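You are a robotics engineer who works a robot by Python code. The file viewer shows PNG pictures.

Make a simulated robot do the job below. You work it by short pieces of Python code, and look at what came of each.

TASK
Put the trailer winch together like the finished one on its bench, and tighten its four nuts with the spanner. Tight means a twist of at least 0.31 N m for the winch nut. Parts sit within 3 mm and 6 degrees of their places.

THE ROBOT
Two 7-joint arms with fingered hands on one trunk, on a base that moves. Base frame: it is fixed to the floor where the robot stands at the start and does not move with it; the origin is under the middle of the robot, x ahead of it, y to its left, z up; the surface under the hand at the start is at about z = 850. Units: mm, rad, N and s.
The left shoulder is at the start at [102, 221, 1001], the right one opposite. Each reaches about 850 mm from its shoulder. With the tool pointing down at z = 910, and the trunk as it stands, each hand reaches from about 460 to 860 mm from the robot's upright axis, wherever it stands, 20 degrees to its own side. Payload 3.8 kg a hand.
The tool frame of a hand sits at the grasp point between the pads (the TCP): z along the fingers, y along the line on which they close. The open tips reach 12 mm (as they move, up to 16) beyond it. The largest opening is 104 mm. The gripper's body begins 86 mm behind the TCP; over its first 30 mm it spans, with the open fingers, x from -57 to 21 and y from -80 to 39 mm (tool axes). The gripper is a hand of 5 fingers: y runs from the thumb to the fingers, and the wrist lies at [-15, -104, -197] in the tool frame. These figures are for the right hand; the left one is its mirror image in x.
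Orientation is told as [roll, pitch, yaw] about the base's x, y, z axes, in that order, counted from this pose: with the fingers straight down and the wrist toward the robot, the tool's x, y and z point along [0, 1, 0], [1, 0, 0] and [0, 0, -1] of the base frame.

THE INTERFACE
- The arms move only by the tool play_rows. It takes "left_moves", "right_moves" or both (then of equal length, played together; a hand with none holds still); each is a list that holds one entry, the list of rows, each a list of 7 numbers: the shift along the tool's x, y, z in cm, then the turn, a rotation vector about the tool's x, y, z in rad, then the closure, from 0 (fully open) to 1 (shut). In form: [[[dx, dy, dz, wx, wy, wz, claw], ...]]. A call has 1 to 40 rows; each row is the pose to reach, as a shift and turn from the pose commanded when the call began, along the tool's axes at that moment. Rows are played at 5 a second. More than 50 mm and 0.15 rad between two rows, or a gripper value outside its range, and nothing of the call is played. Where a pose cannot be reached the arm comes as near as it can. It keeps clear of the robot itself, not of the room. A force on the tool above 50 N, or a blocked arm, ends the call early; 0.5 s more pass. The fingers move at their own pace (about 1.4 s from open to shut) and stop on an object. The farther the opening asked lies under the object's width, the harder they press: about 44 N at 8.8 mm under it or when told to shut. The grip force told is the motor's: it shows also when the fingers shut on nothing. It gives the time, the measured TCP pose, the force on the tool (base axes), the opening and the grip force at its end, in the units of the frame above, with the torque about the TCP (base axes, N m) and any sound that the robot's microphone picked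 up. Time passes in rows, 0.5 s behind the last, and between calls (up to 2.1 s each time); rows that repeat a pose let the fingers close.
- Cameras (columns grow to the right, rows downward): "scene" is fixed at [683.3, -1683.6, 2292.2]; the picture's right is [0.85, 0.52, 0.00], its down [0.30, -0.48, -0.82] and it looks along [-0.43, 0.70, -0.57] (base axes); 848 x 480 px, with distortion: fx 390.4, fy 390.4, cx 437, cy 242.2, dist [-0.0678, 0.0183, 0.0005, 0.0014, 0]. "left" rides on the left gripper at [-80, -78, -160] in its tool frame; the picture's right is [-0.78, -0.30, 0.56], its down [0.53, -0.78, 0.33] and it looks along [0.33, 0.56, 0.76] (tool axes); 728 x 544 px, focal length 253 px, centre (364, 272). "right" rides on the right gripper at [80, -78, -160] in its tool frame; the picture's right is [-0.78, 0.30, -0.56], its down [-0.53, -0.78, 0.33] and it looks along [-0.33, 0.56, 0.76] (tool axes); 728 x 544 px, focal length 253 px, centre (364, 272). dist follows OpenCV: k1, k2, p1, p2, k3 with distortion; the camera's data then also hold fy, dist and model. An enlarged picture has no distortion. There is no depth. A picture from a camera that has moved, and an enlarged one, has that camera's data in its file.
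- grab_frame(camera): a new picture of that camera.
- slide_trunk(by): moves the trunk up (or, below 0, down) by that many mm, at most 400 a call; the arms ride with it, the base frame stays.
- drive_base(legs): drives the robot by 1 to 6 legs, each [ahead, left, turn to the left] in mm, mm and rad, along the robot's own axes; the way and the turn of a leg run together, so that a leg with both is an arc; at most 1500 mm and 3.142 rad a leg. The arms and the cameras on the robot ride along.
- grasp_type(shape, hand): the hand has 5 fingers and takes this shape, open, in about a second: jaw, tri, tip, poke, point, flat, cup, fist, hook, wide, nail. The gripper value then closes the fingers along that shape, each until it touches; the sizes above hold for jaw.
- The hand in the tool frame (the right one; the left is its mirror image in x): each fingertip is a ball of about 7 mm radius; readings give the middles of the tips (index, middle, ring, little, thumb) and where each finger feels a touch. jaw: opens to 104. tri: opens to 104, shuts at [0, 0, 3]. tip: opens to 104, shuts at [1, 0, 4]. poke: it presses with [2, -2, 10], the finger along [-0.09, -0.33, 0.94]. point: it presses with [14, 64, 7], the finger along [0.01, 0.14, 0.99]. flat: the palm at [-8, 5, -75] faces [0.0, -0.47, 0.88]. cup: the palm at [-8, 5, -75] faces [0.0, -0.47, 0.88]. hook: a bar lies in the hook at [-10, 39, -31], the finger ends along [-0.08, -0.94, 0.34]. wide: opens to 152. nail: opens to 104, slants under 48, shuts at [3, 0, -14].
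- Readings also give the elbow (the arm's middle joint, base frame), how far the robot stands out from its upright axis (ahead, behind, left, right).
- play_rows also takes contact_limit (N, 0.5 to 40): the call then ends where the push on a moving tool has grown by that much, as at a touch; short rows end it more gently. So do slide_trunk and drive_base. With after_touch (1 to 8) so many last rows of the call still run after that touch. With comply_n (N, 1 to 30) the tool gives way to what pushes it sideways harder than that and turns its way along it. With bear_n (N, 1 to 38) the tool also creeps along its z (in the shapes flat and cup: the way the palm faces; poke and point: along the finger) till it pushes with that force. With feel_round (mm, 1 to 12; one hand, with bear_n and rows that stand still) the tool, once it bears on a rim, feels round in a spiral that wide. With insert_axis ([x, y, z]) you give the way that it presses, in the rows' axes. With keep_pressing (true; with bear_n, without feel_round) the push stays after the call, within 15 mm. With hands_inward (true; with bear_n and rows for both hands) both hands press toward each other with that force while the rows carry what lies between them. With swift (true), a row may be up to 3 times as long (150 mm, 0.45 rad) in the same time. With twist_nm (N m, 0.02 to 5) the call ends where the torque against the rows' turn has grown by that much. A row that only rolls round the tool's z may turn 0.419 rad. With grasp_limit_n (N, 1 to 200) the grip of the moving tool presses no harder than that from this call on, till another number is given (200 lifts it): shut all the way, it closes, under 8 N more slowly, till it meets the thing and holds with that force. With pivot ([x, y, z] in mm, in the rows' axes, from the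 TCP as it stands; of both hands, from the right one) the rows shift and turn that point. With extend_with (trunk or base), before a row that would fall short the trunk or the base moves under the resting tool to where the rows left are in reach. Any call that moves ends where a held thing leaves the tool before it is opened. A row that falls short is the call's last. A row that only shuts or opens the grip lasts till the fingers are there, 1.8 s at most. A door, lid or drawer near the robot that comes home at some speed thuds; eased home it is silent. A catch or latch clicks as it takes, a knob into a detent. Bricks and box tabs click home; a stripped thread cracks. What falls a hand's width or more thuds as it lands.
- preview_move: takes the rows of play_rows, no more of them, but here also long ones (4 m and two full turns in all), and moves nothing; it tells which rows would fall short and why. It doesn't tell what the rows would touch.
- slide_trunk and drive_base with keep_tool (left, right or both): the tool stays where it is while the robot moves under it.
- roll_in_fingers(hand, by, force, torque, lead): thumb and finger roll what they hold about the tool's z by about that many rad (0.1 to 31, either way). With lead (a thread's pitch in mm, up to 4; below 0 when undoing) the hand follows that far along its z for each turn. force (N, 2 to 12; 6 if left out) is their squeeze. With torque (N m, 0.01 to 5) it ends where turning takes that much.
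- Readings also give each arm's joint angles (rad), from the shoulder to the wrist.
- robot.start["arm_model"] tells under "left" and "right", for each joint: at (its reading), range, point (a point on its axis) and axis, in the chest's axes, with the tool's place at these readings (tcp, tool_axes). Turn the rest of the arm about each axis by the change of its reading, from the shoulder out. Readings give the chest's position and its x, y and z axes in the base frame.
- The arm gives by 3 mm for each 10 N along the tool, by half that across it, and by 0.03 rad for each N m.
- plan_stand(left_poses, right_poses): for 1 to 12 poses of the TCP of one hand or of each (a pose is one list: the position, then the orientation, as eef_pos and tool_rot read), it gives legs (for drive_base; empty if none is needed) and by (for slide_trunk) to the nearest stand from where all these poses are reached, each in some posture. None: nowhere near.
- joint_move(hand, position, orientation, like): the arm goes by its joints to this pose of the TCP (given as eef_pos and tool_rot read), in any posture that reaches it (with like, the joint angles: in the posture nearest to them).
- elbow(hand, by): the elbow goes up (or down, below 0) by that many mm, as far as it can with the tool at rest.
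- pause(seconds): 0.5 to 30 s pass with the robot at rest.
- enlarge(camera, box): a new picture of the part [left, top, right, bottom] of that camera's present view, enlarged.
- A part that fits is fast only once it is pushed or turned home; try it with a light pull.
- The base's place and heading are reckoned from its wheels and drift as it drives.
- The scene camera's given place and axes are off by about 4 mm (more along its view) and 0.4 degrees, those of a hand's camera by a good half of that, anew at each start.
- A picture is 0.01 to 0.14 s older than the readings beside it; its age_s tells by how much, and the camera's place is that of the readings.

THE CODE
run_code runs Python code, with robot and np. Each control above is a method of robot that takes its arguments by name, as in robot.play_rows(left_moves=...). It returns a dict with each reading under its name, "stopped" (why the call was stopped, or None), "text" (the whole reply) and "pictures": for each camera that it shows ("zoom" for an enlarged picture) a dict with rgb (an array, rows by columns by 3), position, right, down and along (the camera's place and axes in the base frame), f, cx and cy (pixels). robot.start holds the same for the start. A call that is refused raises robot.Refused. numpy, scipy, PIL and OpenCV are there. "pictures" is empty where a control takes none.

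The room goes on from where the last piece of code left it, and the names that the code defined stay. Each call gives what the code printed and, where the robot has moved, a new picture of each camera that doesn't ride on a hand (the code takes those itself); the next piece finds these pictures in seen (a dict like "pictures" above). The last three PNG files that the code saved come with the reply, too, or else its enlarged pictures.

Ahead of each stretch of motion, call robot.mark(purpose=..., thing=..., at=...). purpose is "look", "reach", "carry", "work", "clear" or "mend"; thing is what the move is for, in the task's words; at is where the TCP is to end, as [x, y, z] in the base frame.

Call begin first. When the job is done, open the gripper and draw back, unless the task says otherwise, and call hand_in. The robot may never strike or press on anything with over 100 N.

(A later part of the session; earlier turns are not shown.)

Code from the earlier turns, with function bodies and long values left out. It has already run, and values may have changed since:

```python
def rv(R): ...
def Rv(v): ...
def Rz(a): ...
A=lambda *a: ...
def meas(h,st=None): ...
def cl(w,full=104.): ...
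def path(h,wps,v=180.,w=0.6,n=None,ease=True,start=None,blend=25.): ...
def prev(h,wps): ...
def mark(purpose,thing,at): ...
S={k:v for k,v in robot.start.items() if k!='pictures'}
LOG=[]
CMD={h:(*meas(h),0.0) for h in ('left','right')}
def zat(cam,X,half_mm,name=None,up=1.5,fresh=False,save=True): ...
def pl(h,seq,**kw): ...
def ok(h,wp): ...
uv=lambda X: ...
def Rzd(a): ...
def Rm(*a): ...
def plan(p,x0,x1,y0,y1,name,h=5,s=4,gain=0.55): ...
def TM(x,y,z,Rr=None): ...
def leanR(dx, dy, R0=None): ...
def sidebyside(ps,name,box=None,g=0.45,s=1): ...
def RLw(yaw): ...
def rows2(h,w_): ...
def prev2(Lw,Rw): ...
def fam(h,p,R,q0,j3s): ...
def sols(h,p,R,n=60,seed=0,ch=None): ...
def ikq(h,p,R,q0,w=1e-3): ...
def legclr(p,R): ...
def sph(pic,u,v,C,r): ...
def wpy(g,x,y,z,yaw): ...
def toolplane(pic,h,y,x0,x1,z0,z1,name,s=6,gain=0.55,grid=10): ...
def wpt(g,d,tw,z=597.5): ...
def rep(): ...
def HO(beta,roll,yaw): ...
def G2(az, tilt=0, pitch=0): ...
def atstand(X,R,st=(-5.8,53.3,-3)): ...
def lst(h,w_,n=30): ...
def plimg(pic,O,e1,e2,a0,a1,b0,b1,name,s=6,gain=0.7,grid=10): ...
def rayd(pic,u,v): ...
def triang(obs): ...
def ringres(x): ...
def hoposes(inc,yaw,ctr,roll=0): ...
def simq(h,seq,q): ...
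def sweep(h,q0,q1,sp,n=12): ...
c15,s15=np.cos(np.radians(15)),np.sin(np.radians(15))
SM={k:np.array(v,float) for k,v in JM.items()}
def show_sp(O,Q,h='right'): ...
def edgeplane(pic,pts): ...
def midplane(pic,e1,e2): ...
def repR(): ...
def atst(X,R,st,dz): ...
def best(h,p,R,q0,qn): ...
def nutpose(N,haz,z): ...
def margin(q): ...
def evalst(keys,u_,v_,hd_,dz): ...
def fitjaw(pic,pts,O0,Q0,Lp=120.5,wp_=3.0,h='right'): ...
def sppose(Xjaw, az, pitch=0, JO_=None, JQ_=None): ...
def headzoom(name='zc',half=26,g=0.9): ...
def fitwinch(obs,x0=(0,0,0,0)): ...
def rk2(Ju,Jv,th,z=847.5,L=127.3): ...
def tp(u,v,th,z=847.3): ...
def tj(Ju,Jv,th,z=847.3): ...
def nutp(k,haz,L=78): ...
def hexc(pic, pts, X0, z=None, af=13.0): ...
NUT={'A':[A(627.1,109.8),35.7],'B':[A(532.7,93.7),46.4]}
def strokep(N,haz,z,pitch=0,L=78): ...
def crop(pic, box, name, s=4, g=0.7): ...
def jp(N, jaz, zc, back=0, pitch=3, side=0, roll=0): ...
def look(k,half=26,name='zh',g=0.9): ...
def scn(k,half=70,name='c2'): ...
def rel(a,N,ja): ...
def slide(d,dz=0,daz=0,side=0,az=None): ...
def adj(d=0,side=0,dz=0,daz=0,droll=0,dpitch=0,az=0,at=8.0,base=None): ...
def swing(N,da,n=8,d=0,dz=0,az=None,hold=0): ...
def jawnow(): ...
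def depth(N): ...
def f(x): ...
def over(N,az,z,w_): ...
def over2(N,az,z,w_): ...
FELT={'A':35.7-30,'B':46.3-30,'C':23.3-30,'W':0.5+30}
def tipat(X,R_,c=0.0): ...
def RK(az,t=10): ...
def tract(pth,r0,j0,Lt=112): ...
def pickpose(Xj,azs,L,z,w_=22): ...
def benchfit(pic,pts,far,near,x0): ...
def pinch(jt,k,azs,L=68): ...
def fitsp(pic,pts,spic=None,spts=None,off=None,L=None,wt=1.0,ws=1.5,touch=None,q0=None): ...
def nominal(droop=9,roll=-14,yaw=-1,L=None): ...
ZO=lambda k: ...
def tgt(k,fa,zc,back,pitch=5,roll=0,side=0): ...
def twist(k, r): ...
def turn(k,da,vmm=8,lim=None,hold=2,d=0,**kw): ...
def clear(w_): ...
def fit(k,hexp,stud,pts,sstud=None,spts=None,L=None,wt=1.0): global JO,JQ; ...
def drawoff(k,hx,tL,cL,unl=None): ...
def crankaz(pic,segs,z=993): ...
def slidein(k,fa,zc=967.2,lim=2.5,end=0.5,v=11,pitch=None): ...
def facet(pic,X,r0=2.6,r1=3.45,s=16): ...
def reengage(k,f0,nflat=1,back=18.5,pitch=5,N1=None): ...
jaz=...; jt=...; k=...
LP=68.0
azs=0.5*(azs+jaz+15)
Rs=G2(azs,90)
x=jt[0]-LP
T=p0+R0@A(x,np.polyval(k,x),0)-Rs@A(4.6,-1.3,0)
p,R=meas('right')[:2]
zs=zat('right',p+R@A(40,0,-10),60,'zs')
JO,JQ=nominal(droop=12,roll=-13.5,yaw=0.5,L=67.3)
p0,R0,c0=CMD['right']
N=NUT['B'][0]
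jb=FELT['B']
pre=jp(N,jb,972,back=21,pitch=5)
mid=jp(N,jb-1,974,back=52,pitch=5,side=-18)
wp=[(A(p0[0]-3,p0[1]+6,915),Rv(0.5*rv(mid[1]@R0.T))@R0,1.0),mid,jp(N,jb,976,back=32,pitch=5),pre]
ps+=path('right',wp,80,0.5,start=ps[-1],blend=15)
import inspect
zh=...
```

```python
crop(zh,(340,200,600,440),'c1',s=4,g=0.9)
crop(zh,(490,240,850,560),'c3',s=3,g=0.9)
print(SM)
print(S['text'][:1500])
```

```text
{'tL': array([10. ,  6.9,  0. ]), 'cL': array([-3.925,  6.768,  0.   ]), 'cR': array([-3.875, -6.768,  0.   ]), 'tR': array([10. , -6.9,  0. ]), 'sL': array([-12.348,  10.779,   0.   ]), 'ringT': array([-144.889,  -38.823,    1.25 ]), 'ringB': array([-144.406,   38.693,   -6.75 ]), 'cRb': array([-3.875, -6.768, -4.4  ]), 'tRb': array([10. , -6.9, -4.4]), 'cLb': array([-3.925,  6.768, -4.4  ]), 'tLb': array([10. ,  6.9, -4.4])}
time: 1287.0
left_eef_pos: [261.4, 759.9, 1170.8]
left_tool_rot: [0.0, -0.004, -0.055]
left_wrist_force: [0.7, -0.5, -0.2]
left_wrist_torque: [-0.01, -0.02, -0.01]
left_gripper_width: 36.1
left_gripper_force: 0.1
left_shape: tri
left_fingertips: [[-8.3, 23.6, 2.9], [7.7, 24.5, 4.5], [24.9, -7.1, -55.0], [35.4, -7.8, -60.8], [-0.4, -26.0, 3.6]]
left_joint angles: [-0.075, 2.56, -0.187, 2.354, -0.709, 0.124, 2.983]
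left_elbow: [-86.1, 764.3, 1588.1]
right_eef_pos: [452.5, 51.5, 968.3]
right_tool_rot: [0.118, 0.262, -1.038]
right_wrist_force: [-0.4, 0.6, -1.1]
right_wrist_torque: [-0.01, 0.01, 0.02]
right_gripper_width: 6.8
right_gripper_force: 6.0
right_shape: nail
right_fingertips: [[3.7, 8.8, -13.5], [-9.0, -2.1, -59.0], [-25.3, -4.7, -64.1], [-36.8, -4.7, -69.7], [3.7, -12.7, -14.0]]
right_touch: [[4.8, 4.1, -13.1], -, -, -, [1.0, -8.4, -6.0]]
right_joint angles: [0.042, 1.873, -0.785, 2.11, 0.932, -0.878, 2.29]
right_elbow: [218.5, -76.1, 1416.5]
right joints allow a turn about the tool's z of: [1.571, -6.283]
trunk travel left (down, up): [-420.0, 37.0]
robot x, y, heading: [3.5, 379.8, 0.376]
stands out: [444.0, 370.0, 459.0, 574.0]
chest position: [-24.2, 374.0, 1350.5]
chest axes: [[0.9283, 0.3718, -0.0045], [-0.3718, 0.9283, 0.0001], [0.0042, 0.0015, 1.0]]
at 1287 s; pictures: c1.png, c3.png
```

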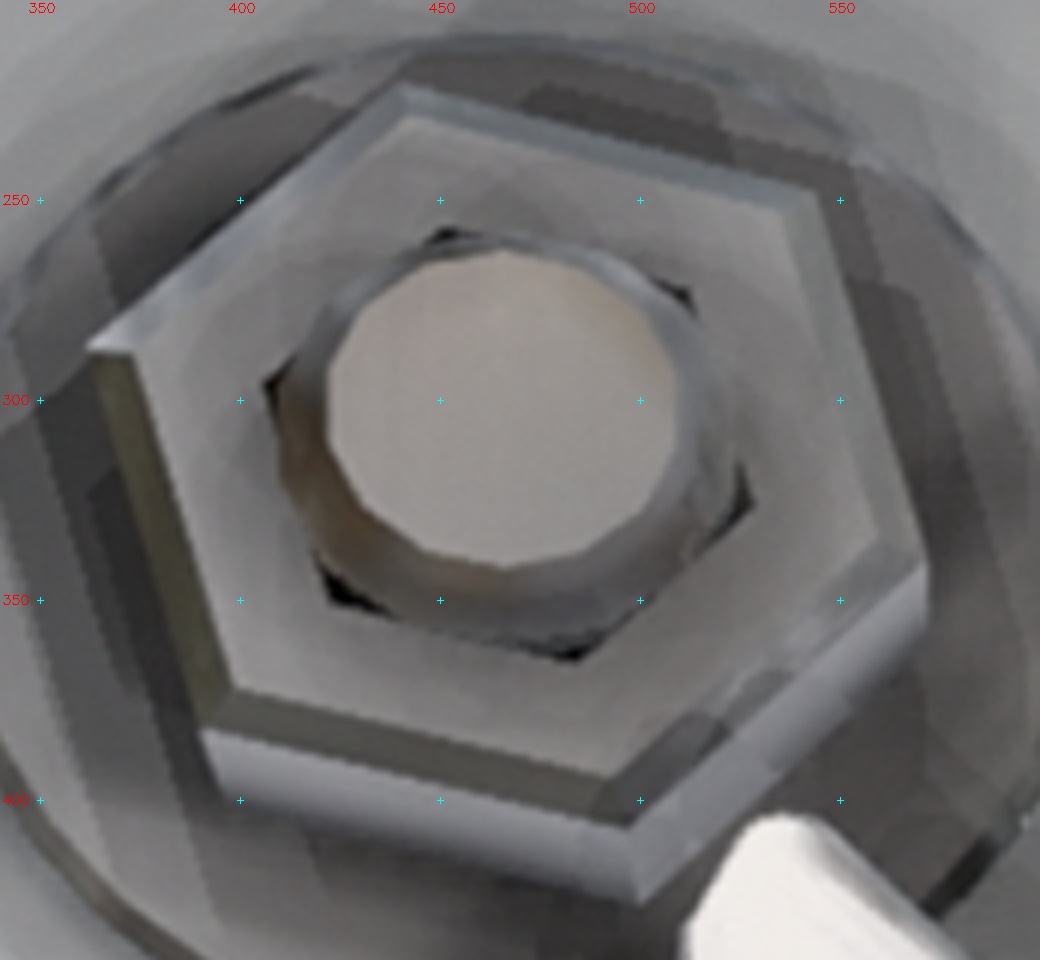

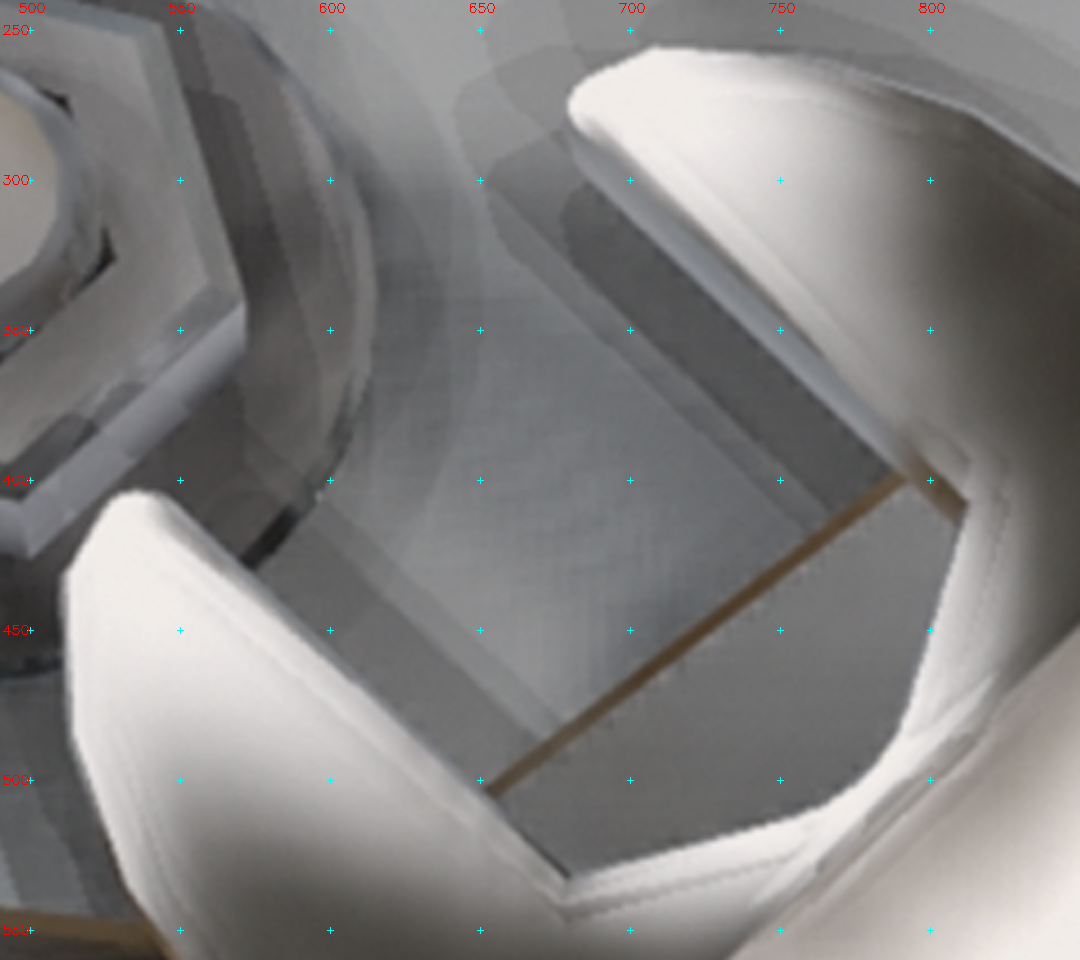

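```python
JO0,JQ0=JO.copy(),JQ.copy()
fa=fit('B',[(362,287),(441,221),(543,247),(572,342),(498,407),(390,382)],(465.5,302),
 dict(tL=(543,406),cL=(679,541),cR=(813,400),cRb=(810,412),tR=(680,277),tRb=(683,293)),
 (713,374.2),dict(tL=(697.1,366.0),cL=(671.5,363.5),tR=(698,378.9),cR=(672.1,374.5)))
print(JO.round(1),JO0.round(1)); print(np.degrees(rv(JQ0.T@JQ)).round(1))
print(CMD['right'][0]-meas('right')[0])
```

```text
res [-2.2  0.   1.1 -3.   0.3  3.7  2.5  2.  -0.8  0.5 -0.  -1.6 -0.7  2.   2.  -1.4 -0.4  0.2  2.7 -0.7 -1.8 -0.1  0.1  3.2  1.2] off [15.4 -8.1]
jaw in tool [71.1  2.4  0. ] droop 10.4 yaw 1.8 roll -21.2
world jaw [515.6  83.5 975.7] jaw az 14.8  jaw pitch(down) 2.2  jaw roll(left up) -7.1
nut [532.9  93.  970. ] visible edges 45.9 felt 15.9 res 1.7 stud [533.1  93.  973. ]
tL [ -9.2   2.2 974.5] tLb [ -9.3   1.7 970.1] tR [ -9.3 -11.5 976.2] tRb [ -9.5 -12.  971.8] cL [-23.1   2.4 975. ] cR [-23.2 -11.1 976.7] 
[71.1  2.4  0. ] [71.  -2.4  2.8]
[-7.2 -3.1 -1.7]
[-0.275 -0.296 -0.025]
at 1287 s; pictures: none, as the robot has not moved
```

```python
for e in LOG[-62:]:
    t=e.get('right_touch')
    print(e['time'],np.round(e['right_eef_pos']).astype(int).tolist(),e['right_gripper_width'],e['right_gripper_force'],[t[0],t[4]] if t else None,e['right_fingertips'][0],e['right_fingertips'][4],e['right_wrist_force'],(e['stopped'] or '')[:20])
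```

```text
1148.1 [586, 35, 954] 15.7 6.8 [[2.4, 13.5, -14.8], [2.3, -14.8, -14.7]] [2.9, 13.9, -13.7] [2.0, -15.9, -15.0] [-2.5, -1.0, 3.0] 
1149.8 [585, 34, 968] 20.1 0.1 None [3.4, 14.6, -12.7] [2.0, -19.6, -14.8] [-0.3, 0.3, -0.5] 
1152.2 [586, 35, 963] 14.4 0.1 [[6.4, 11.0, -6.5], [-0.8, -10.7, -6.5]] [3.5, 13.9, -13.9] [0.8, -15.0, -15.3] [0.6, 1.1, 13.1] 
1156.0 [427, -107, 885] 22.3 0.0 None [2.6, 18.4, -12.9] [2.2, -19.0, -15.4] [-0.1, -0.5, 0.4] 
1158.8 [428, -106, 844] 22.8 0.1 [[6.5, 14.2, -7.0], None] [2.4, 17.3, -13.9] [2.2, -19.0, -15.4] [-0.5, 0.0, 0.9] stopped in row 10 (r
1160.5 [429, -104, 843] 8.5 4.8 [[4.3, 4.8, -12.4], [1.1, -8.0, -11.6]] [3.4, 9.5, -14.1] [3.0, -13.0, -14.5] [-0.2, 0.4, 2.7] 
1162.5 [431, -105, 884] 5.4 6.3 [[3.8, 2.9, -10.9], [4.5, -9.6, -6.7]] [3.7, 8.0, -13.9] [3.0, -13.6, -13.6] [-0.1, -0.5, -0.4] 
1165.8 [468, -102, 962] 4.4 7.0 [[4.0, 6.4, -7.2], [-1.0, -8.1, -7.5]] [3.5, 10.1, -12.3] [2.4, -13.0, -14.7] [-0.5, 0.5, -1.5] 
1167.9 [471, -99, 968] 5.2 6.6 [[2.5, 4.4, -9.3], [1.2, -9.2, -6.7]] [3.6, 7.9, -12.9] [2.9, -12.7, -14.4] [-0.2, 0.1, -1.1] 
1169.3 [476, -95, 970] 5.1 6.8 [[2.6, 4.1, -10.3], [2.4, -8.7, -7.0]] [3.6, 7.9, -12.9] [2.0, -12.6, -14.2] [0.8, 0.0, 0.0] 
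1170.5 [479, -93, 970] 5.0 6.7 [[3.6, 4.8, -9.7], [1.0, -8.9, -7.4]] [4.3, 8.8, -12.9] [2.0, -12.6, -14.2] [-0.1, 0.2, -1.6] stopped in row 3 (ri
1171.6 [480, -93, 970] 4.9 6.2 [[4.0, 3.8, -9.6], [1.9, -9.0, -6.7]] [4.3, 8.8, -12.9] [2.6, -12.8, -14.1] [-0.9, -1.3, -0.2] stopped in row 3 (ri
1174.6 [490, -93, 968] 4.9 7.0 [[3.8, 3.5, -11.4], [1.5, -8.4, -6.5]] [4.3, 8.8, -12.9] [1.8, -12.5, -14.4] [-4.6, -1.1, -0.4] 
1176.5 [497, -89, 970] 6.0 6.7 [[3.5, 5.0, -11.4], [-0.4, -8.0, -8.2]] [3.5, 9.8, -12.3] [2.4, -12.8, -15.4] [-5.0, -2.0, -0.2] 
1177.5 [497, -89, 970] 5.3 6.3 [[4.1, 4.4, -11.3], [0.5, -7.3, -8.1]] [3.4, 9.1, -13.6] [2.4, -12.8, -15.4] [-4.4, -1.2, -0.7] 
1179.6 [494, -69, 968] 5.3 6.7 [[4.7, 4.9, -10.8], [1.2, -8.5, -7.5]] [3.4, 9.1, -13.6] [2.4, -12.8, -15.4] [-4.3, -0.4, -0.3] 
1182.4 [505, -53, 969] 5.2 6.6 [[4.2, 2.9, -11.8], [2.9, -8.8, -5.8]] [4.8, 8.8, -14.2] [2.4, -13.5, -14.3] [0.0, 0.1, -0.2] 
1184.6 [495, -54, 963] 4.6 5.9 [[2.6, 4.0, -11.3], [1.1, -8.4, -5.8]] [4.4, 7.9, -13.2] [2.6, -12.5, -14.2] [0.4, -0.1, -1.4] 
1186.0 [492, -52, 963] 4.6 6.8 [[2.6, 4.7, -11.6], [0.4, -9.0, -5.3]] [4.4, 7.9, -13.2] [2.6, -12.5, -14.2] [-0.1, -0.2, 0.0] 
1187.4 [496, -53, 964] 0.0 6.0 None [4.2, 4.9, -14.2] [2.7, -6.8, -17.0] [0.3, 0.7, 0.3] stopped in row 5 (ri
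1190.4 [531, 92, 975] 23.0 0.1 None [3.1, 19.6, -13.9] [3.2, -19.1, -15.2] [-1.0, 0.7, 0.3] 
1191.8 [530, 89, 958] 20.7 0.0 None [3.0, 17.2, -13.9] [3.2, -18.0, -15.6] [0.0, -0.8, 0.5] 
1193.2 [530, 89, 958] 10.4 2.5 [[5.0, 5.6, -11.4], [5.1, -8.8, -11.8]] [3.5, 11.8, -13.4] [1.6, -13.5, -14.8] [-1.2, -0.1, 0.0] 
1193.8 [530, 89, 958] 10.4 3.3 [[4.9, 5.7, -12.5], [4.7, -9.4, -11.8]] [3.5, 11.8, -13.4] [1.6, -13.5, -14.8] [-1.0, -1.0, 0.3] 
1195.9 [530, 92, 958] 21.4 0.1 None [2.6, 17.9, -13.4] [2.3, -18.4, -14.1] [-0.3, 0.0, -0.3] 
1197.6 [530, 92, 958] 8.8 4.8 [[0.8, 5.0, -11.1], [2.5, -7.9, -13.3]] [2.9, 10.8, -13.8] [1.7, -13.4, -14.7] [0.1, -0.4, 0.3] 
1198.3 [530, 92, 958] 8.8 4.8 [[1.2, 5.0, -11.7], [1.5, -8.2, -12.5]] [2.9, 10.8, -13.8] [1.7, -13.4, -14.7] [-0.1, -1.1, 0.9] 
1199.8 [530, 92, 958] 22.2 0.0 None [1.9, 19.2, -14.6] [1.1, -18.6, -15.2] [0.1, -0.3, 0.0] 
1202.6 [439, 31, 879] 59.7 0.0 None [-0.1, 37.1, -4.8] [0.2, -37.7, -6.4] [-0.1, 0.9, -0.5] 
1204.1 [442, 32, 866] 59.8 0.1 [[2.5, 43.3, -0.5], None] [-0.1, 37.1, -4.8] [0.2, -37.7, -6.4] [-0.8, -0.1, 1.0] stopped in row 5 (ri
1207.2 [342, -33, 862] 59.9 0.0 [[-0.5, 43.2, -3.3], None] [-0.1, 37.1, -4.8] [0.2, -37.7, -6.4] [-0.3, 0.3, 0.2] 
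1210.0 [420, -111, 872] 22.7 0.1 None [2.7, 17.9, -14.4] [1.6, -18.4, -15.1] [0.1, -0.2, -0.2] 
1212.1 [425, -111, 844] 22.4 0.2 [[6.6, 14.3, -6.9], None] [2.7, 17.9, -14.4] [2.4, -18.9, -15.0] [-1.0, 0.0, 1.0] stopped in row 7 (ri
1214.0 [425, -110, 844] 9.0 5.3 [[4.4, 6.0, -12.2], [3.3, -8.0, -12.1]] [3.1, 10.9, -14.6] [3.3, -12.2, -15.9] [0.2, 0.6, 3.2] 
1218.4 [472, -85, 973] 4.8 5.8 [[3.6, 3.9, -10.4], [1.1, -8.4, -6.9]] [2.5, 8.8, -13.8] [2.4, -13.1, -13.7] [0.7, -0.9, -0.4] 
1219.7 [482, -84, 966] 4.8 5.8 [[2.3, 4.0, -10.3], [0.9, -8.6, -7.3]] [2.5, 8.8, -13.8] [2.4, -13.1, -13.7] [0.3, -1.5, -0.3] 
1221.6 [497, -86, 964] 4.7 5.5 [[1.8, 4.3, -10.3], [-0.9, -7.9, -7.3]] [2.5, 8.8, -13.8] [2.4, -13.1, -13.7] [-1.1, 0.3, -0.7] 
1225.8 [500, -56, 963] 7.1 6.5 [[3.0, 4.6, -11.4], [1.2, -9.2, -7.4]] [4.1, 10.4, -14.2] [2.7, -13.2, -15.1] [-3.7, -2.1, -0.7] 
1228.2 [507, -39, 964] 6.4 5.5 [[2.9, 4.9, -10.0], [2.3, -7.9, -7.6]] [4.3, 10.0, -12.5] [2.7, -13.2, -15.1] [-1.8, -1.5, -0.2] 
1231.0 [531, -16, 963] 6.3 6.1 [[3.6, 4.7, -11.0], [3.0, -8.3, -7.9]] [4.3, 10.0, -12.5] [2.7, -13.2, -15.1] [-2.1, -2.2, -0.8] 
1232.7 [519, -4, 964] 5.9 6.2 [[3.2, 4.8, -10.6], [1.8, -8.4, -6.9]] [4.0, 9.2, -12.5] [2.7, -13.2, -15.1] [-0.2, -0.1, -0.5] 
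1236.8 [528, -157, 966] 6.1 5.9 [[3.1, 4.6, -10.1], [2.4, -8.1, -7.1]] [3.2, 9.3, -13.6] [3.9, -13.3, -13.8] [0.8, -0.6, -0.9] 
1239.1 [540, -142, 966] 6.1 6.5 [[2.6, 4.4, -9.8], [1.4, -7.4, -7.1]] [3.2, 9.3, -13.6] [3.9, -13.3, -13.8] [0.5, -0.9, -1.5] 
1242.9 [499, -99, 964] 7.0 6.9 [[3.5, 5.7, -10.3], [0.4, -7.5, -7.5]] [3.8, 10.8, -12.8] [3.2, -12.9, -15.2] [4.1, -5.8, -0.3] 
1244.5 [483, -106, 965] 6.2 6.3 [[2.8, 4.8, -9.6], [0.7, -8.3, -7.6]] [4.0, 10.2, -12.8] [3.1, -13.5, -14.8] [-0.1, 0.2, -0.3] 
1246.8 [533, -92, 998] 6.2 5.8 [[2.9, 4.5, -10.5], [1.1, -8.1, -6.6]] [4.2, 8.6, -13.0] [3.1, -13.5, -14.8] [0.7, -0.5, -0.6] 
1249.1 [552, -81, 1000] 5.8 6.1 [[2.6, 4.9, -10.2], [-0.2, -8.1, -6.8]] [3.7, 8.9, -13.6] [1.6, -12.4, -15.3] [-1.2, -0.5, -0.3] 
1250.7 [545, -72, 999] 6.3 6.8 [[2.6, 4.0, -10.0], [0.2, -8.2, -7.8]] [3.7, 8.9, -13.6] [1.6, -12.4, -15.3] [-1.2, -1.0, -0.5] 
1252.7 [533, -46, 1000] 6.2 6.3 [[2.3, 3.1, -9.6], [0.6, -8.6, -6.9]] [4.3, 8.5, -13.1] [2.8, -13.3, -14.6] [0.2, -1.2, -0.6] 
1255.7 [542, 5, 999] 6.5 5.8 [[3.2, 4.8, -10.7], [1.2, -7.9, -6.4]] [4.3, 8.5, -13.1] [2.8, -13.3, -14.6] [-3.0, -2.0, 0.0] 
1257.2 [528, 12, 1000] 6.5 5.8 [[3.3, 5.3, -10.8], [1.3, -7.4, -6.8]] [4.3, 8.5, -13.1] [2.8, -13.3, -14.6] [-0.5, -0.2, -0.6] 
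1259.7 [526, -77, 1000] 6.5 5.4 [[3.0, 3.8, -10.8], [1.2, -7.8, -6.3]] [4.6, 9.7, -14.1] [2.8, -13.3, -14.6] [0.2, 0.5, -0.7] 
1262.0 [544, -72, 997] 6.5 6.1 [[2.7, 4.3, -11.1], [0.5, -7.8, -7.1]] [4.6, 9.7, -14.1] [2.8, -13.3, -14.6] [0.0, -0.9, -0.9] 
1266.5 [546, 10, 997] 4.6 5.1 [[1.6, 3.6, -8.9], [-0.6, -1.6, -9.5]] [4.0, 8.4, -13.3] [3.4, -7.7, -17.6] [-2.4, -1.8, -0.7] 
1269.5 [556, 20, 997] 13.3 0.1 [[0.7, 8.5, -9.1], None] [3.6, 14.0, -13.6] [1.8, -14.5, -15.2] [-4.5, -5.6, -1.6] 
1271.9 [554, 20, 996] 9.8 5.9 [[3.1, 7.1, -8.6], [0.6, -5.8, -9.0]] [3.6, 11.7, -13.5] [3.5, -12.7, -16.2] [-1.7, -1.0, -0.4] 
1273.4 [539, 29, 998] 9.0 6.2 [[2.4, 6.8, -8.7], [1.9, -6.4, -8.0]] [3.2, 12.0, -13.1] [3.5, -12.4, -15.5] [-0.2, 0.5, -1.0] 
1277.0 [419, 1, 869] 8.6 5.7 [[1.9, 8.2, -7.7], [0.5, -6.0, -9.0]] [3.2, 12.0, -13.1] [3.2, -11.2, -16.5] [0.6, -0.3, -0.4] 
1279.0 [418, 2, 844] 9.4 6.3 [[0.7, 7.3, -10.6], [1.0, -6.2, -8.7]] [2.8, 12.2, -14.2] [3.2, -11.5, -15.5] [1.2, -0.7, -0.8] stopped in row 7 (ri
1281.5 [419, 0, 845] 19.5 0.0 None [2.1, 16.6, -13.0] [2.4, -17.6, -14.4] [0.2, 0.9, -0.3] 
1283.3 [419, 0, 844] 9.2 5.1 [[3.9, 7.3, -11.4], [3.2, -8.3, -11.5]] [2.8, 10.7, -14.4] [3.5, -13.0, -14.8] [0.7, -0.4, 3.8] 
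1287.0 [452, 52, 968] 6.8 6.0 [[4.8, 4.1, -13.1], [1.0, -8.4, -6.0]] [3.7, 8.8, -13.5] [3.7, -12.7, -14.0] [-0.4, 0.6, -1.1]
at 1287 s; pictures: none, as the robot has not moved
```

```python
slidein('B',fa,zc=967.2,pitch=5,v=14)
zh=look('B',20); zc3=scn('B')
```

```text
back -19.2 side -4.9 dz -6.2 daz 1.1 roll -7.1 pitch 2.2
moved [19.1  3.  -3.2]
None w 6.6 F 6.0 [[3.7, 8.8, -13.5], [2.8, -13.2, -14.9]] [[3.2, 3.1, -11.7], None, None, None, [-0.3, -7.5, -6.8]] False [-1.4, -1.1, -0.7] [0.01, 0.01, -0.05]
{'tL': (389, 372), 'cL': (532, 503), 'cR': (665, 376), 'tR': (530, 245), 'cRb': (666, 385), 'tRb': (534, 257)}
stud pred [714.2 373.7] crop origin 634 328
at 1290 s; pictures: scene, zh.png, c2.png
```

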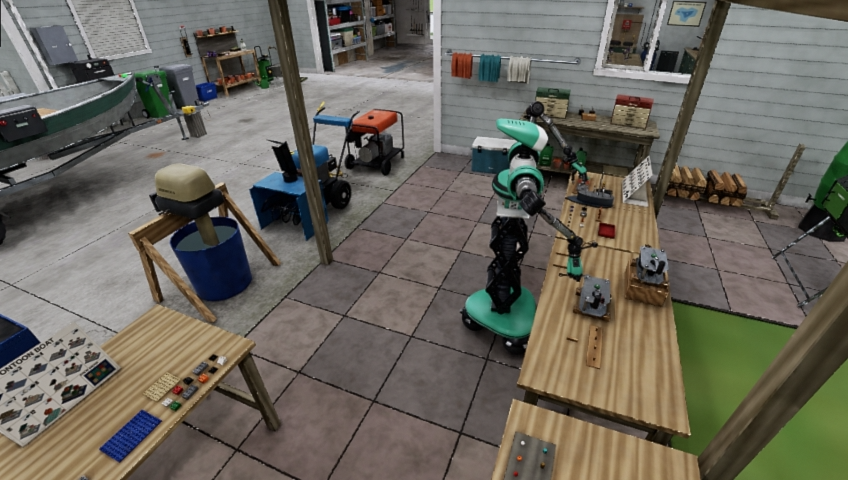

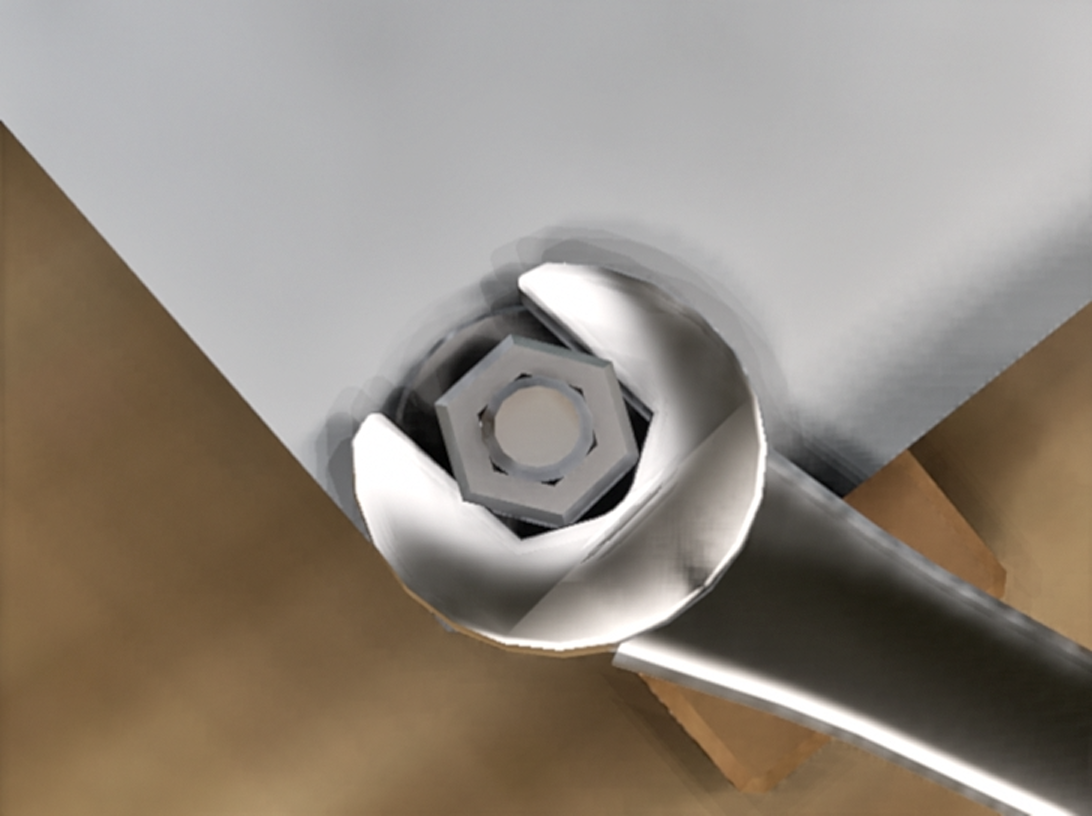

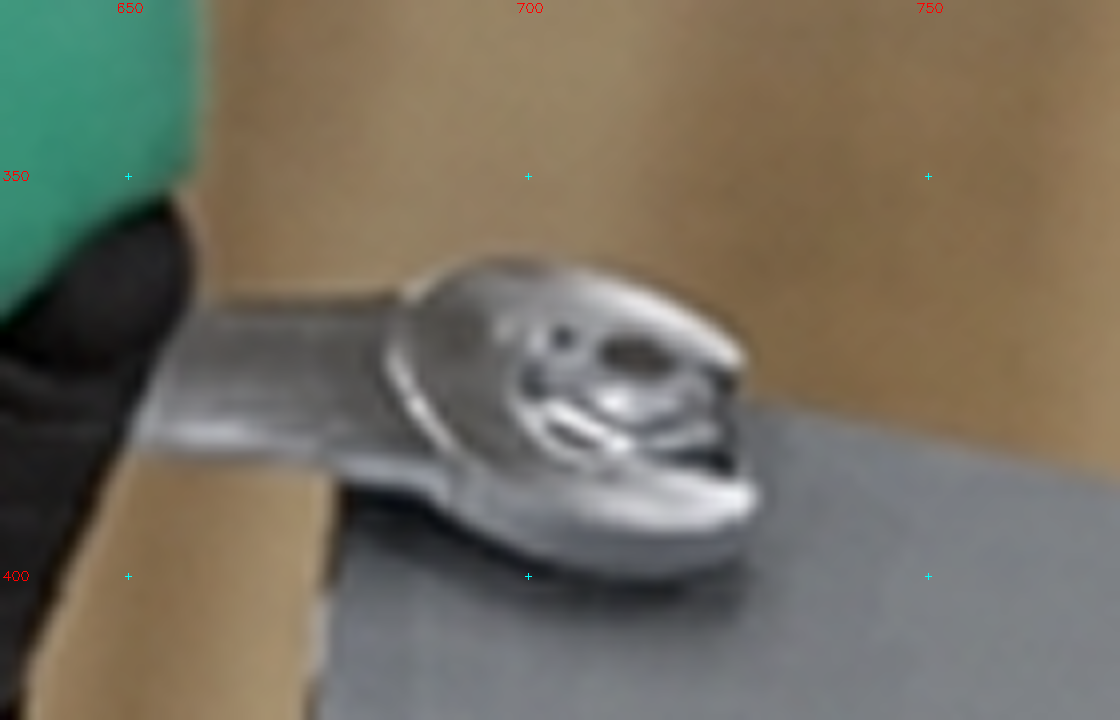

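```python
hx=hexc(zh,[(435,403),(512,335),(610,361),(637,459),(566,527),(465,500)],A(*NUT['B'][0],970),970); print(hx); NUT['B'][0]=hx[0][:2]
N=NUT['B'][0]+(CMD['right'][0]-meas('right')[0])[:2]
for da in (-70,-80,-88,-95,-105):
    seq=swing(N,da,n=30,hold=0,d=0,az=np.degrees(np.arctan2(*(N-CMD['right'][0][:2])[::-1])))
    print(da,seq[-1][0].round(),prev('right',seq).split('\n')[0][:200])
```

```text
(array([532.264,  94.109, 970.   ]), np.float64(45.85574371706646), np.float64(2.9))
-70 [478. 141. 964.] every row is in reach
-80 [487. 150. 964.] right hand would fall short: row 30 (row 30: joint 6, 7 at its end (1 is at the shoulder); short by 5.0 mm and 0.052 rad; another posture of the arm reaches the last pose; with extend_with the robot l
-88 [495. 156. 964.] right hand would fall short: row 27, 28, 29, 30 (row 27: joint 6, 7 at its end (1 is at the shoulder); short by 4.0 mm and 0.052 rad; another posture of the arm reaches the last pose; with extend_with
-95 [502. 160. 964.] right hand would fall short: row 25, 26, 27, 28, 29, 30 (row 25: joint 6, 7 at its end (1 is at the shoulder); short by 4.0 mm and 0.052 rad; another posture of the arm reaches the last pose; with ext
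-105 [514. 164. 964.] right hand would fall short: row 23, 24, 25, 26, 27, 28, 29, 30 (row 23: joint 6, 7 at its end (1 is at the shoulder); short by 5.0 mm and 0.07 rad; another posture of the arm reaches the last pose; w
at 1290 s; pictures: scene
```

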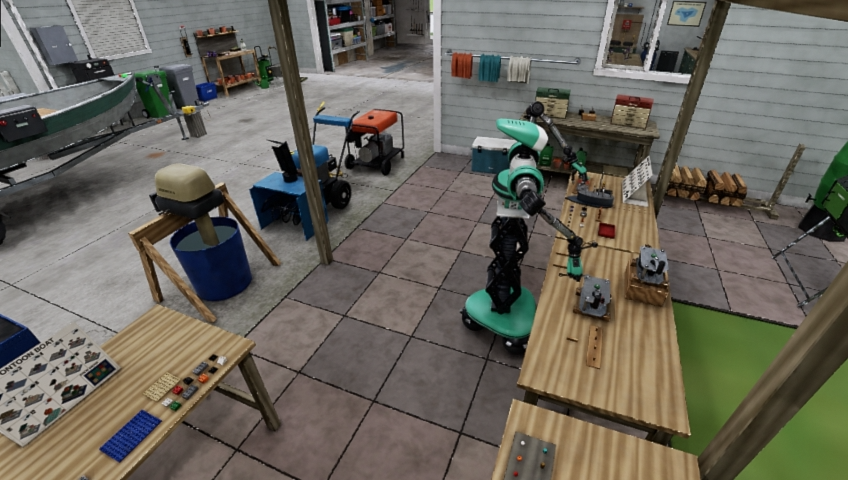

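```python
m=turn('B',-70,vmm=25,lim=6,hold=3)
zh=look('B',20); zc3=scn('B')
```

```text
t 1294.0 line az -39.8 R 71.8 F [-3.15 -2.95 -0.5 ] mean Mz -0.01 twist 0.297 (force part 0.307) radial -0.5 heard None 
None w 5.5 F 5.0 [[3.9, 9.4, -12.4], [2.4, -7.9, -17.9]] [[1.9, 5.1, -10.7], None, None, None, [-1.4, -2.7, -10.0]] False [-2.0, -3.1, -1.0] [0.03, -0.02, -0.01]
{'tL': (408, 356), 'cL': (551, 486), 'cR': (685, 359), 'tR': (549, 228), 'cRb': (686, 367), 'tRb': (554, 239)}
stud pred [713.6 372.4] crop origin 633 327
at 1294 s; pictures: scene, zh.png, c2.png
```

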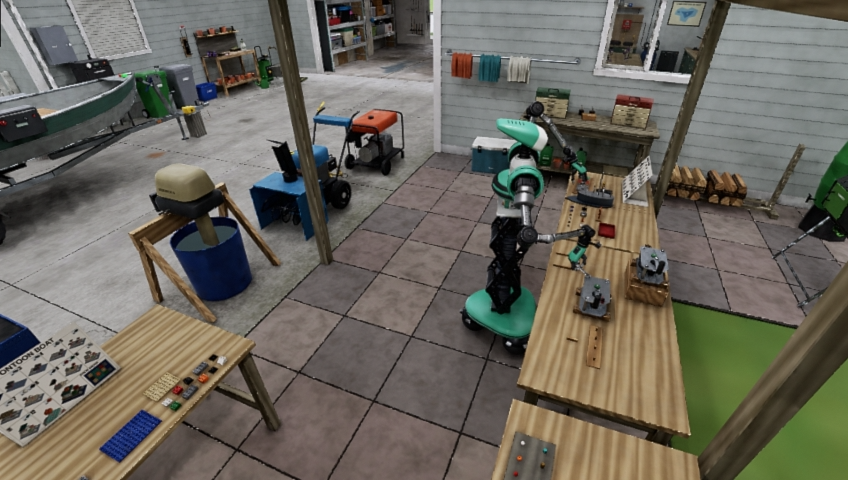

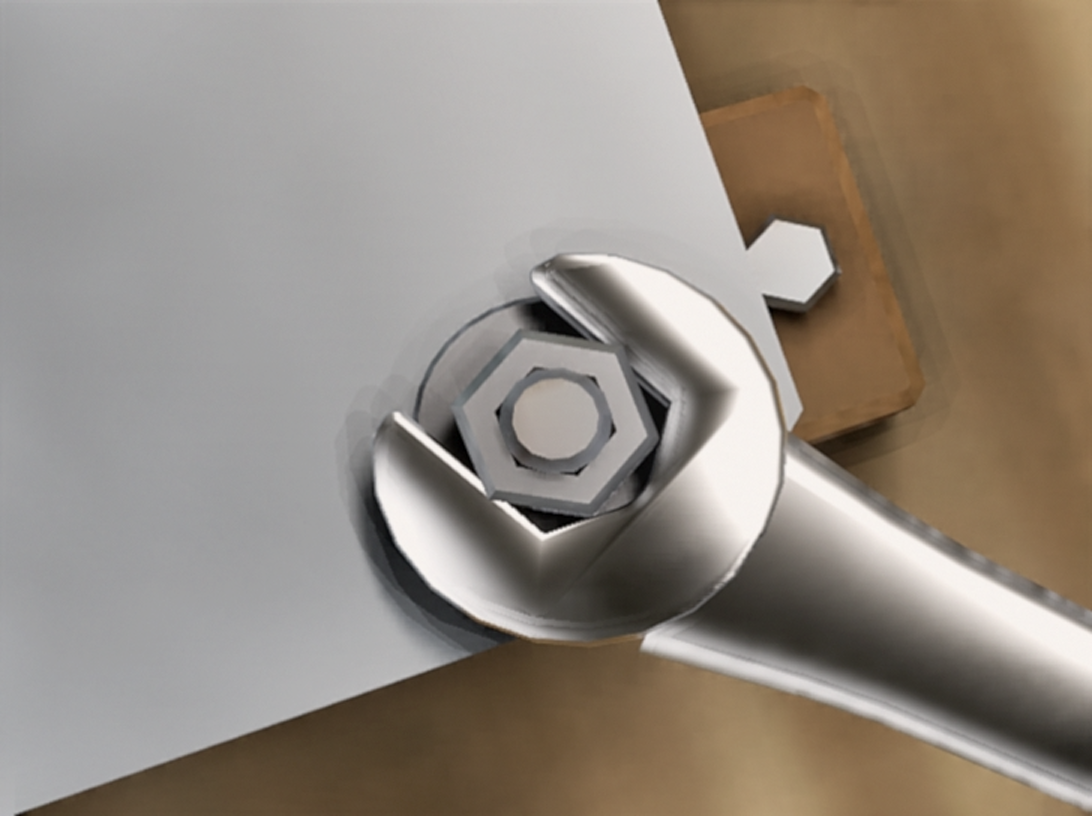

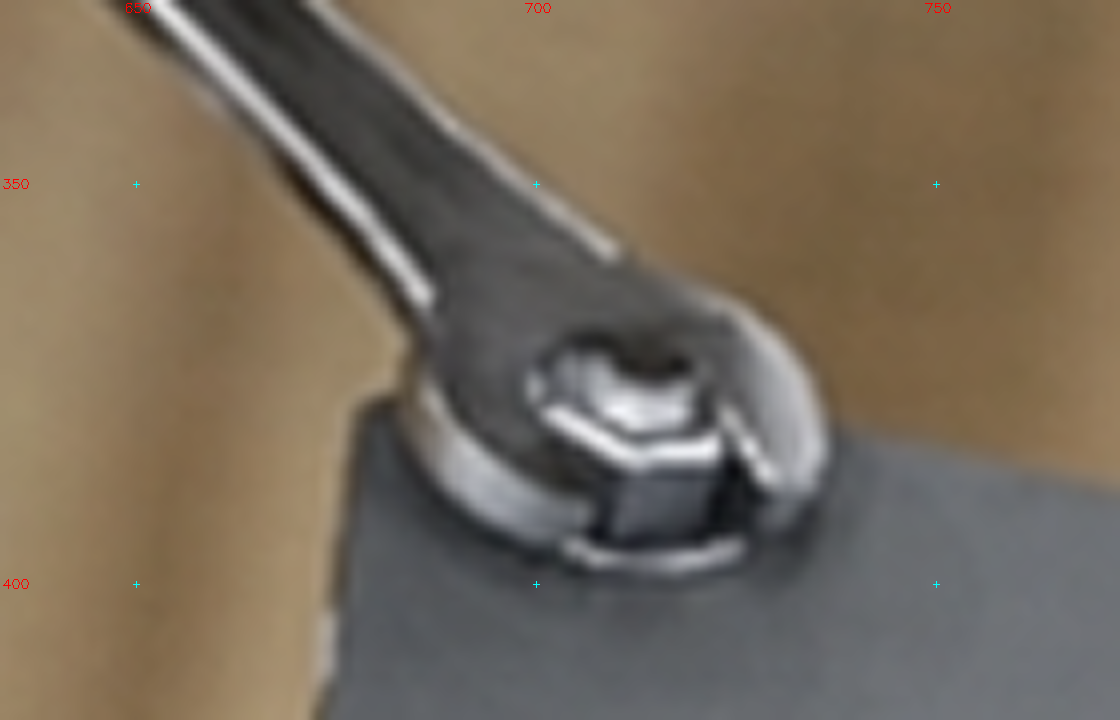

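```python
def poseof(e): 
    return A(*e['right_eef_pos']), Rm(e['right_tool_rot']) if False else None
import types
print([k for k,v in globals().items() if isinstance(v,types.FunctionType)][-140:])
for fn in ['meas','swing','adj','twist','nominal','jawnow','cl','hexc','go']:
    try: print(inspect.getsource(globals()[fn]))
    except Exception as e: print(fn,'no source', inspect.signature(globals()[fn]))
for e in LOG[-14:]:
    print(e['time'],e['right_eef_pos'],e['right_tool_rot'])
```

```text
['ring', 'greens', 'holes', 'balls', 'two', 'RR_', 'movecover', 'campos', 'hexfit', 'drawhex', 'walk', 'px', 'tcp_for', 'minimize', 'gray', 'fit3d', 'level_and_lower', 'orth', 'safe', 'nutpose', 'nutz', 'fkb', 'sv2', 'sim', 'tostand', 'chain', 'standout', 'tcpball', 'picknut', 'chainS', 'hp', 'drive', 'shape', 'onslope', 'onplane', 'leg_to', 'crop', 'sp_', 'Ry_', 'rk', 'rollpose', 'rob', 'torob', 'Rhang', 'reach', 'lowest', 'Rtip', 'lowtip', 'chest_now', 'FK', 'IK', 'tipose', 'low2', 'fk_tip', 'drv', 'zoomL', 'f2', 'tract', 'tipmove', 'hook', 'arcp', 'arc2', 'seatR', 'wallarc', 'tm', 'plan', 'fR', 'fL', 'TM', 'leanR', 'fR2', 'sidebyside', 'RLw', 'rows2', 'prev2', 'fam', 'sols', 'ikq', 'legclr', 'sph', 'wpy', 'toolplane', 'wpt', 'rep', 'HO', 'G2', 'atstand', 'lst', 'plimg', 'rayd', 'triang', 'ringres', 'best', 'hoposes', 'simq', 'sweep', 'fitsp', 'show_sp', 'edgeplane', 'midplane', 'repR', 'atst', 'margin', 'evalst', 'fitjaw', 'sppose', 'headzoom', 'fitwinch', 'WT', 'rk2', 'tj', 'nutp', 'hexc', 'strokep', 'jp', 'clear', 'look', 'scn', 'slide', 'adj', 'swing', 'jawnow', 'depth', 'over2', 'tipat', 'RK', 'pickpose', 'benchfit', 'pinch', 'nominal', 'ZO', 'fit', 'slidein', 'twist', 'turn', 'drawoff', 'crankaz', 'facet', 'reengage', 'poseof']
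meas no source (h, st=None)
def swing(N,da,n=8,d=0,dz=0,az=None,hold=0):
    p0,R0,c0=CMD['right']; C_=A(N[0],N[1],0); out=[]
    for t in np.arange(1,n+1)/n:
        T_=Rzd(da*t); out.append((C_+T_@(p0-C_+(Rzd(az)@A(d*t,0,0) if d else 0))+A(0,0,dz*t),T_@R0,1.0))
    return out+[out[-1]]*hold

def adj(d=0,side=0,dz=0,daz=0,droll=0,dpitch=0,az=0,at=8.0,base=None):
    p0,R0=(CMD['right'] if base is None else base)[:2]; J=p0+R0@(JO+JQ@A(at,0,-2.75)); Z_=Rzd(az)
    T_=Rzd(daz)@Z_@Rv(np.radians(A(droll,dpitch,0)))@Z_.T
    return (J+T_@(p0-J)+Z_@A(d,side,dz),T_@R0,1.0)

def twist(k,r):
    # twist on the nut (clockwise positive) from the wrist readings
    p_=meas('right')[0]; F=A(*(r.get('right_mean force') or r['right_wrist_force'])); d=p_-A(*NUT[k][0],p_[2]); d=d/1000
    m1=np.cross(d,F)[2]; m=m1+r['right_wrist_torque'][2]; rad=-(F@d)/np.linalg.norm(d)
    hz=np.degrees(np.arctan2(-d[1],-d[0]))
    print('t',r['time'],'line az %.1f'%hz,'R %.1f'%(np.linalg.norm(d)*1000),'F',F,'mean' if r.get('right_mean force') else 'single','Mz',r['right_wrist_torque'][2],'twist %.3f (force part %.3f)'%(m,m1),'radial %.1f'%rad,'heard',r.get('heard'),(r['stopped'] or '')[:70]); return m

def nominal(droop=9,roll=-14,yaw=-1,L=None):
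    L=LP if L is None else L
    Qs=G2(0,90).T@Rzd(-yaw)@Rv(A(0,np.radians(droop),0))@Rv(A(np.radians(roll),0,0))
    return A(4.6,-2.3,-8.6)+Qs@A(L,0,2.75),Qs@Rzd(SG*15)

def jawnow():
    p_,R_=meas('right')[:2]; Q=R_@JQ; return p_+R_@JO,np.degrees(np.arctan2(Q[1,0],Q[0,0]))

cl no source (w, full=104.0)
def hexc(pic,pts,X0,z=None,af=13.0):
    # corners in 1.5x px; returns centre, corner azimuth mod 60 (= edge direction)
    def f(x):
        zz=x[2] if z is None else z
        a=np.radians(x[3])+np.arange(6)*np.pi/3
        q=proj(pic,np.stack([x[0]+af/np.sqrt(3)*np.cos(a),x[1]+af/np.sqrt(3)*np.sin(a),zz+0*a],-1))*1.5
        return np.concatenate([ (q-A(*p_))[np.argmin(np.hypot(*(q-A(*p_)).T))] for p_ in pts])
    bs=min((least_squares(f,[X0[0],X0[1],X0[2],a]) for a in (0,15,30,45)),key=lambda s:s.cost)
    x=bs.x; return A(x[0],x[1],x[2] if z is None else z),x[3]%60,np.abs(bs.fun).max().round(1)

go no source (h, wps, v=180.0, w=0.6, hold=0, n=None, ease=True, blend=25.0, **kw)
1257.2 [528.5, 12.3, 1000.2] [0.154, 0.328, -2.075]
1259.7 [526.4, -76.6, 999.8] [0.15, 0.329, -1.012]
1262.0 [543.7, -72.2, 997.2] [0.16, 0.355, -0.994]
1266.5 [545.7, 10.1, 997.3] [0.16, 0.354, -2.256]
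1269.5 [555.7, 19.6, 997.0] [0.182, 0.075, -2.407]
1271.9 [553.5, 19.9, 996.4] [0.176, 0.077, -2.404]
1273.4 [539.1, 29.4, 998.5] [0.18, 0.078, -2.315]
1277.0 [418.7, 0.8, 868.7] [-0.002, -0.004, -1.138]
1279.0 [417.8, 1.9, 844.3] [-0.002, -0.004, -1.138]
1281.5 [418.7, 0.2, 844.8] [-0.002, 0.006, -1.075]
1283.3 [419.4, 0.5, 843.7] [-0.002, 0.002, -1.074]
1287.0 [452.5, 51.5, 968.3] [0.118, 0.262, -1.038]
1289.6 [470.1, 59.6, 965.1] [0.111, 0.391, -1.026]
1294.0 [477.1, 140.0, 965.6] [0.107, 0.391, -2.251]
at 1294 s; pictures: none, as the robot has not moved
```

```python
for k_,v_ in list(globals().items()):
    try:
        if isinstance(v_,list) and len(v_)>1 and isinstance(v_[0],tuple) and len(v_[0])==3 and np.shape(v_[0][1])==(3,3):
            if abs(v_[-1][0][2]-997)<5: print(k_,len(v_),[ (np.round(w_[0],1).tolist(),round(w_[2],3)) for w_ in v_])
    except Exception as ex: pass
for e in LOG[-11:-7]+LOG[-1:]:
    p_,R_=meas('right',e)[:2]; t=e['right_touch']
    print(e['time'],(p_+R_@A(*t[0])).round(1), None if t[4] is None else (p_+R_@A(*t[4])).round(1), R_[:,1].round(3), R_[:,0].round(3))
print(cl(12.5))
```

```text
1266.5 [ 541.7    5.  1004.5] [ 543.    10.1 1006.6] [-0.594 -0.726 -0.347] [ 0.729 -0.668  0.149]
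1269.5 [ 548.3   14.2 1005.4] None [-0.74  -0.668 -0.075] [ 0.649 -0.739  0.18 ]
1271.9 [ 548.8   13.5 1004.8] [ 556.6   24.1 1005.8] [-0.738 -0.671 -0.077] [ 0.652 -0.738  0.175]
1273.4 [ 534.6   23.4 1006.9] [ 543.3   33.3 1007.2] [-0.675 -0.733 -0.078] [ 0.714 -0.677  0.178]
1294.0 [472.1 132.7 973.7] [474.4 140.6 975.7] [-0.581 -0.719 -0.381] [ 0.747 -0.657  0.099]
0.8798076923076923
at 1294 s; pictures: none, as the robot has not moved
```

```python
def pushon(k,da,n=14,nr=7,c0=A(2.2,4.8,-10.5),c1=A(2.2,8.5,-9.0),ry=-0.07,yawfrac=1.0,hold=3,w0=5.5,w1=12.5):
    p0,R0,_=CMD['right']; pm,Rm_=meas('right')[:2]; N=A(*(NUT[k][0]+(p0-pm)[:2]*0.5),0)
    ax=R0@JQ@A(c15,s15,0); ax/=np.linalg.norm(ax)
    angs=np.radians(np.arange(-30,30,0.1)); a1=angs[np.argmin([abs((Rv(ax*a)@R0)[2,1]-ry) for a in angs])]
    P0=p0+R0@c0; out=[]
    for i in range(1,n+1):
        t=i/n; s=np.clip((i-1)/(nr-1),0,1)
        T_=Rzd(da*t); R1=Rzd(da*t*yawfrac)@Rv(ax*a1*s)@R0; P=N+T_@(P0-N)
        out.append((P-R1@(c0+(c1-c0)*s),R1,1.0 if i==1 else cl(w0+(w1-w0)*s)))
    print('unroll',np.degrees(a1).round(1))
    return out+[out[-1]]*hold
for da,yf in ((-20,1),(-25,1),(-25,0.75),(-28,0.7)):
    sq=pushon('B',da,yawfrac=yf); print(da,yf,sq[-1][0].round(1),prev('right',sq).split('\n')[0][:160])
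```

```text
unroll -18.3
-20 1 [497.2 157.9 963.8] right hand would fall short: row 3, 4, 5, 6, 7, 8, 9, 10, 11, 12, 13, 14, 15, 16, 17 (row 3: joint 6, 7 at its end (1 is at the shoulder); short by 2.0 mm and 0
unroll -18.3
-25 1 [502.9 160.7 963.8] right hand would fall short: row 3, 4, 5, 6, 7, 8, 9, 10, 11, 12, 13, 14, 15, 16, 17 (row 3: joint 6, 7 at its end (1 is at the shoulder); short by 3.0 mm and 0
unroll -18.3
-25 0.75 [502.2 161.5 963.8] right hand would fall short: row 4, 5, 6, 7, 8, 9, 10, 11, 12, 13, 14, 15, 16, 17 (row 4: joint 6, 7 at its end (1 is at the shoulder); short by 5.0 mm and 0.10
unroll -18.3
-28 0.7 [505.5 163.2 963.8] right hand would fall short: row 3, 4, 5, 6, 7, 8, 9, 10, 11, 12, 13, 14, 15, 16, 17 (row 3: joint 6, 7 at its end (1 is at the shoulder); short by 3.0 mm and 0
at 1294 s; pictures: scene
```

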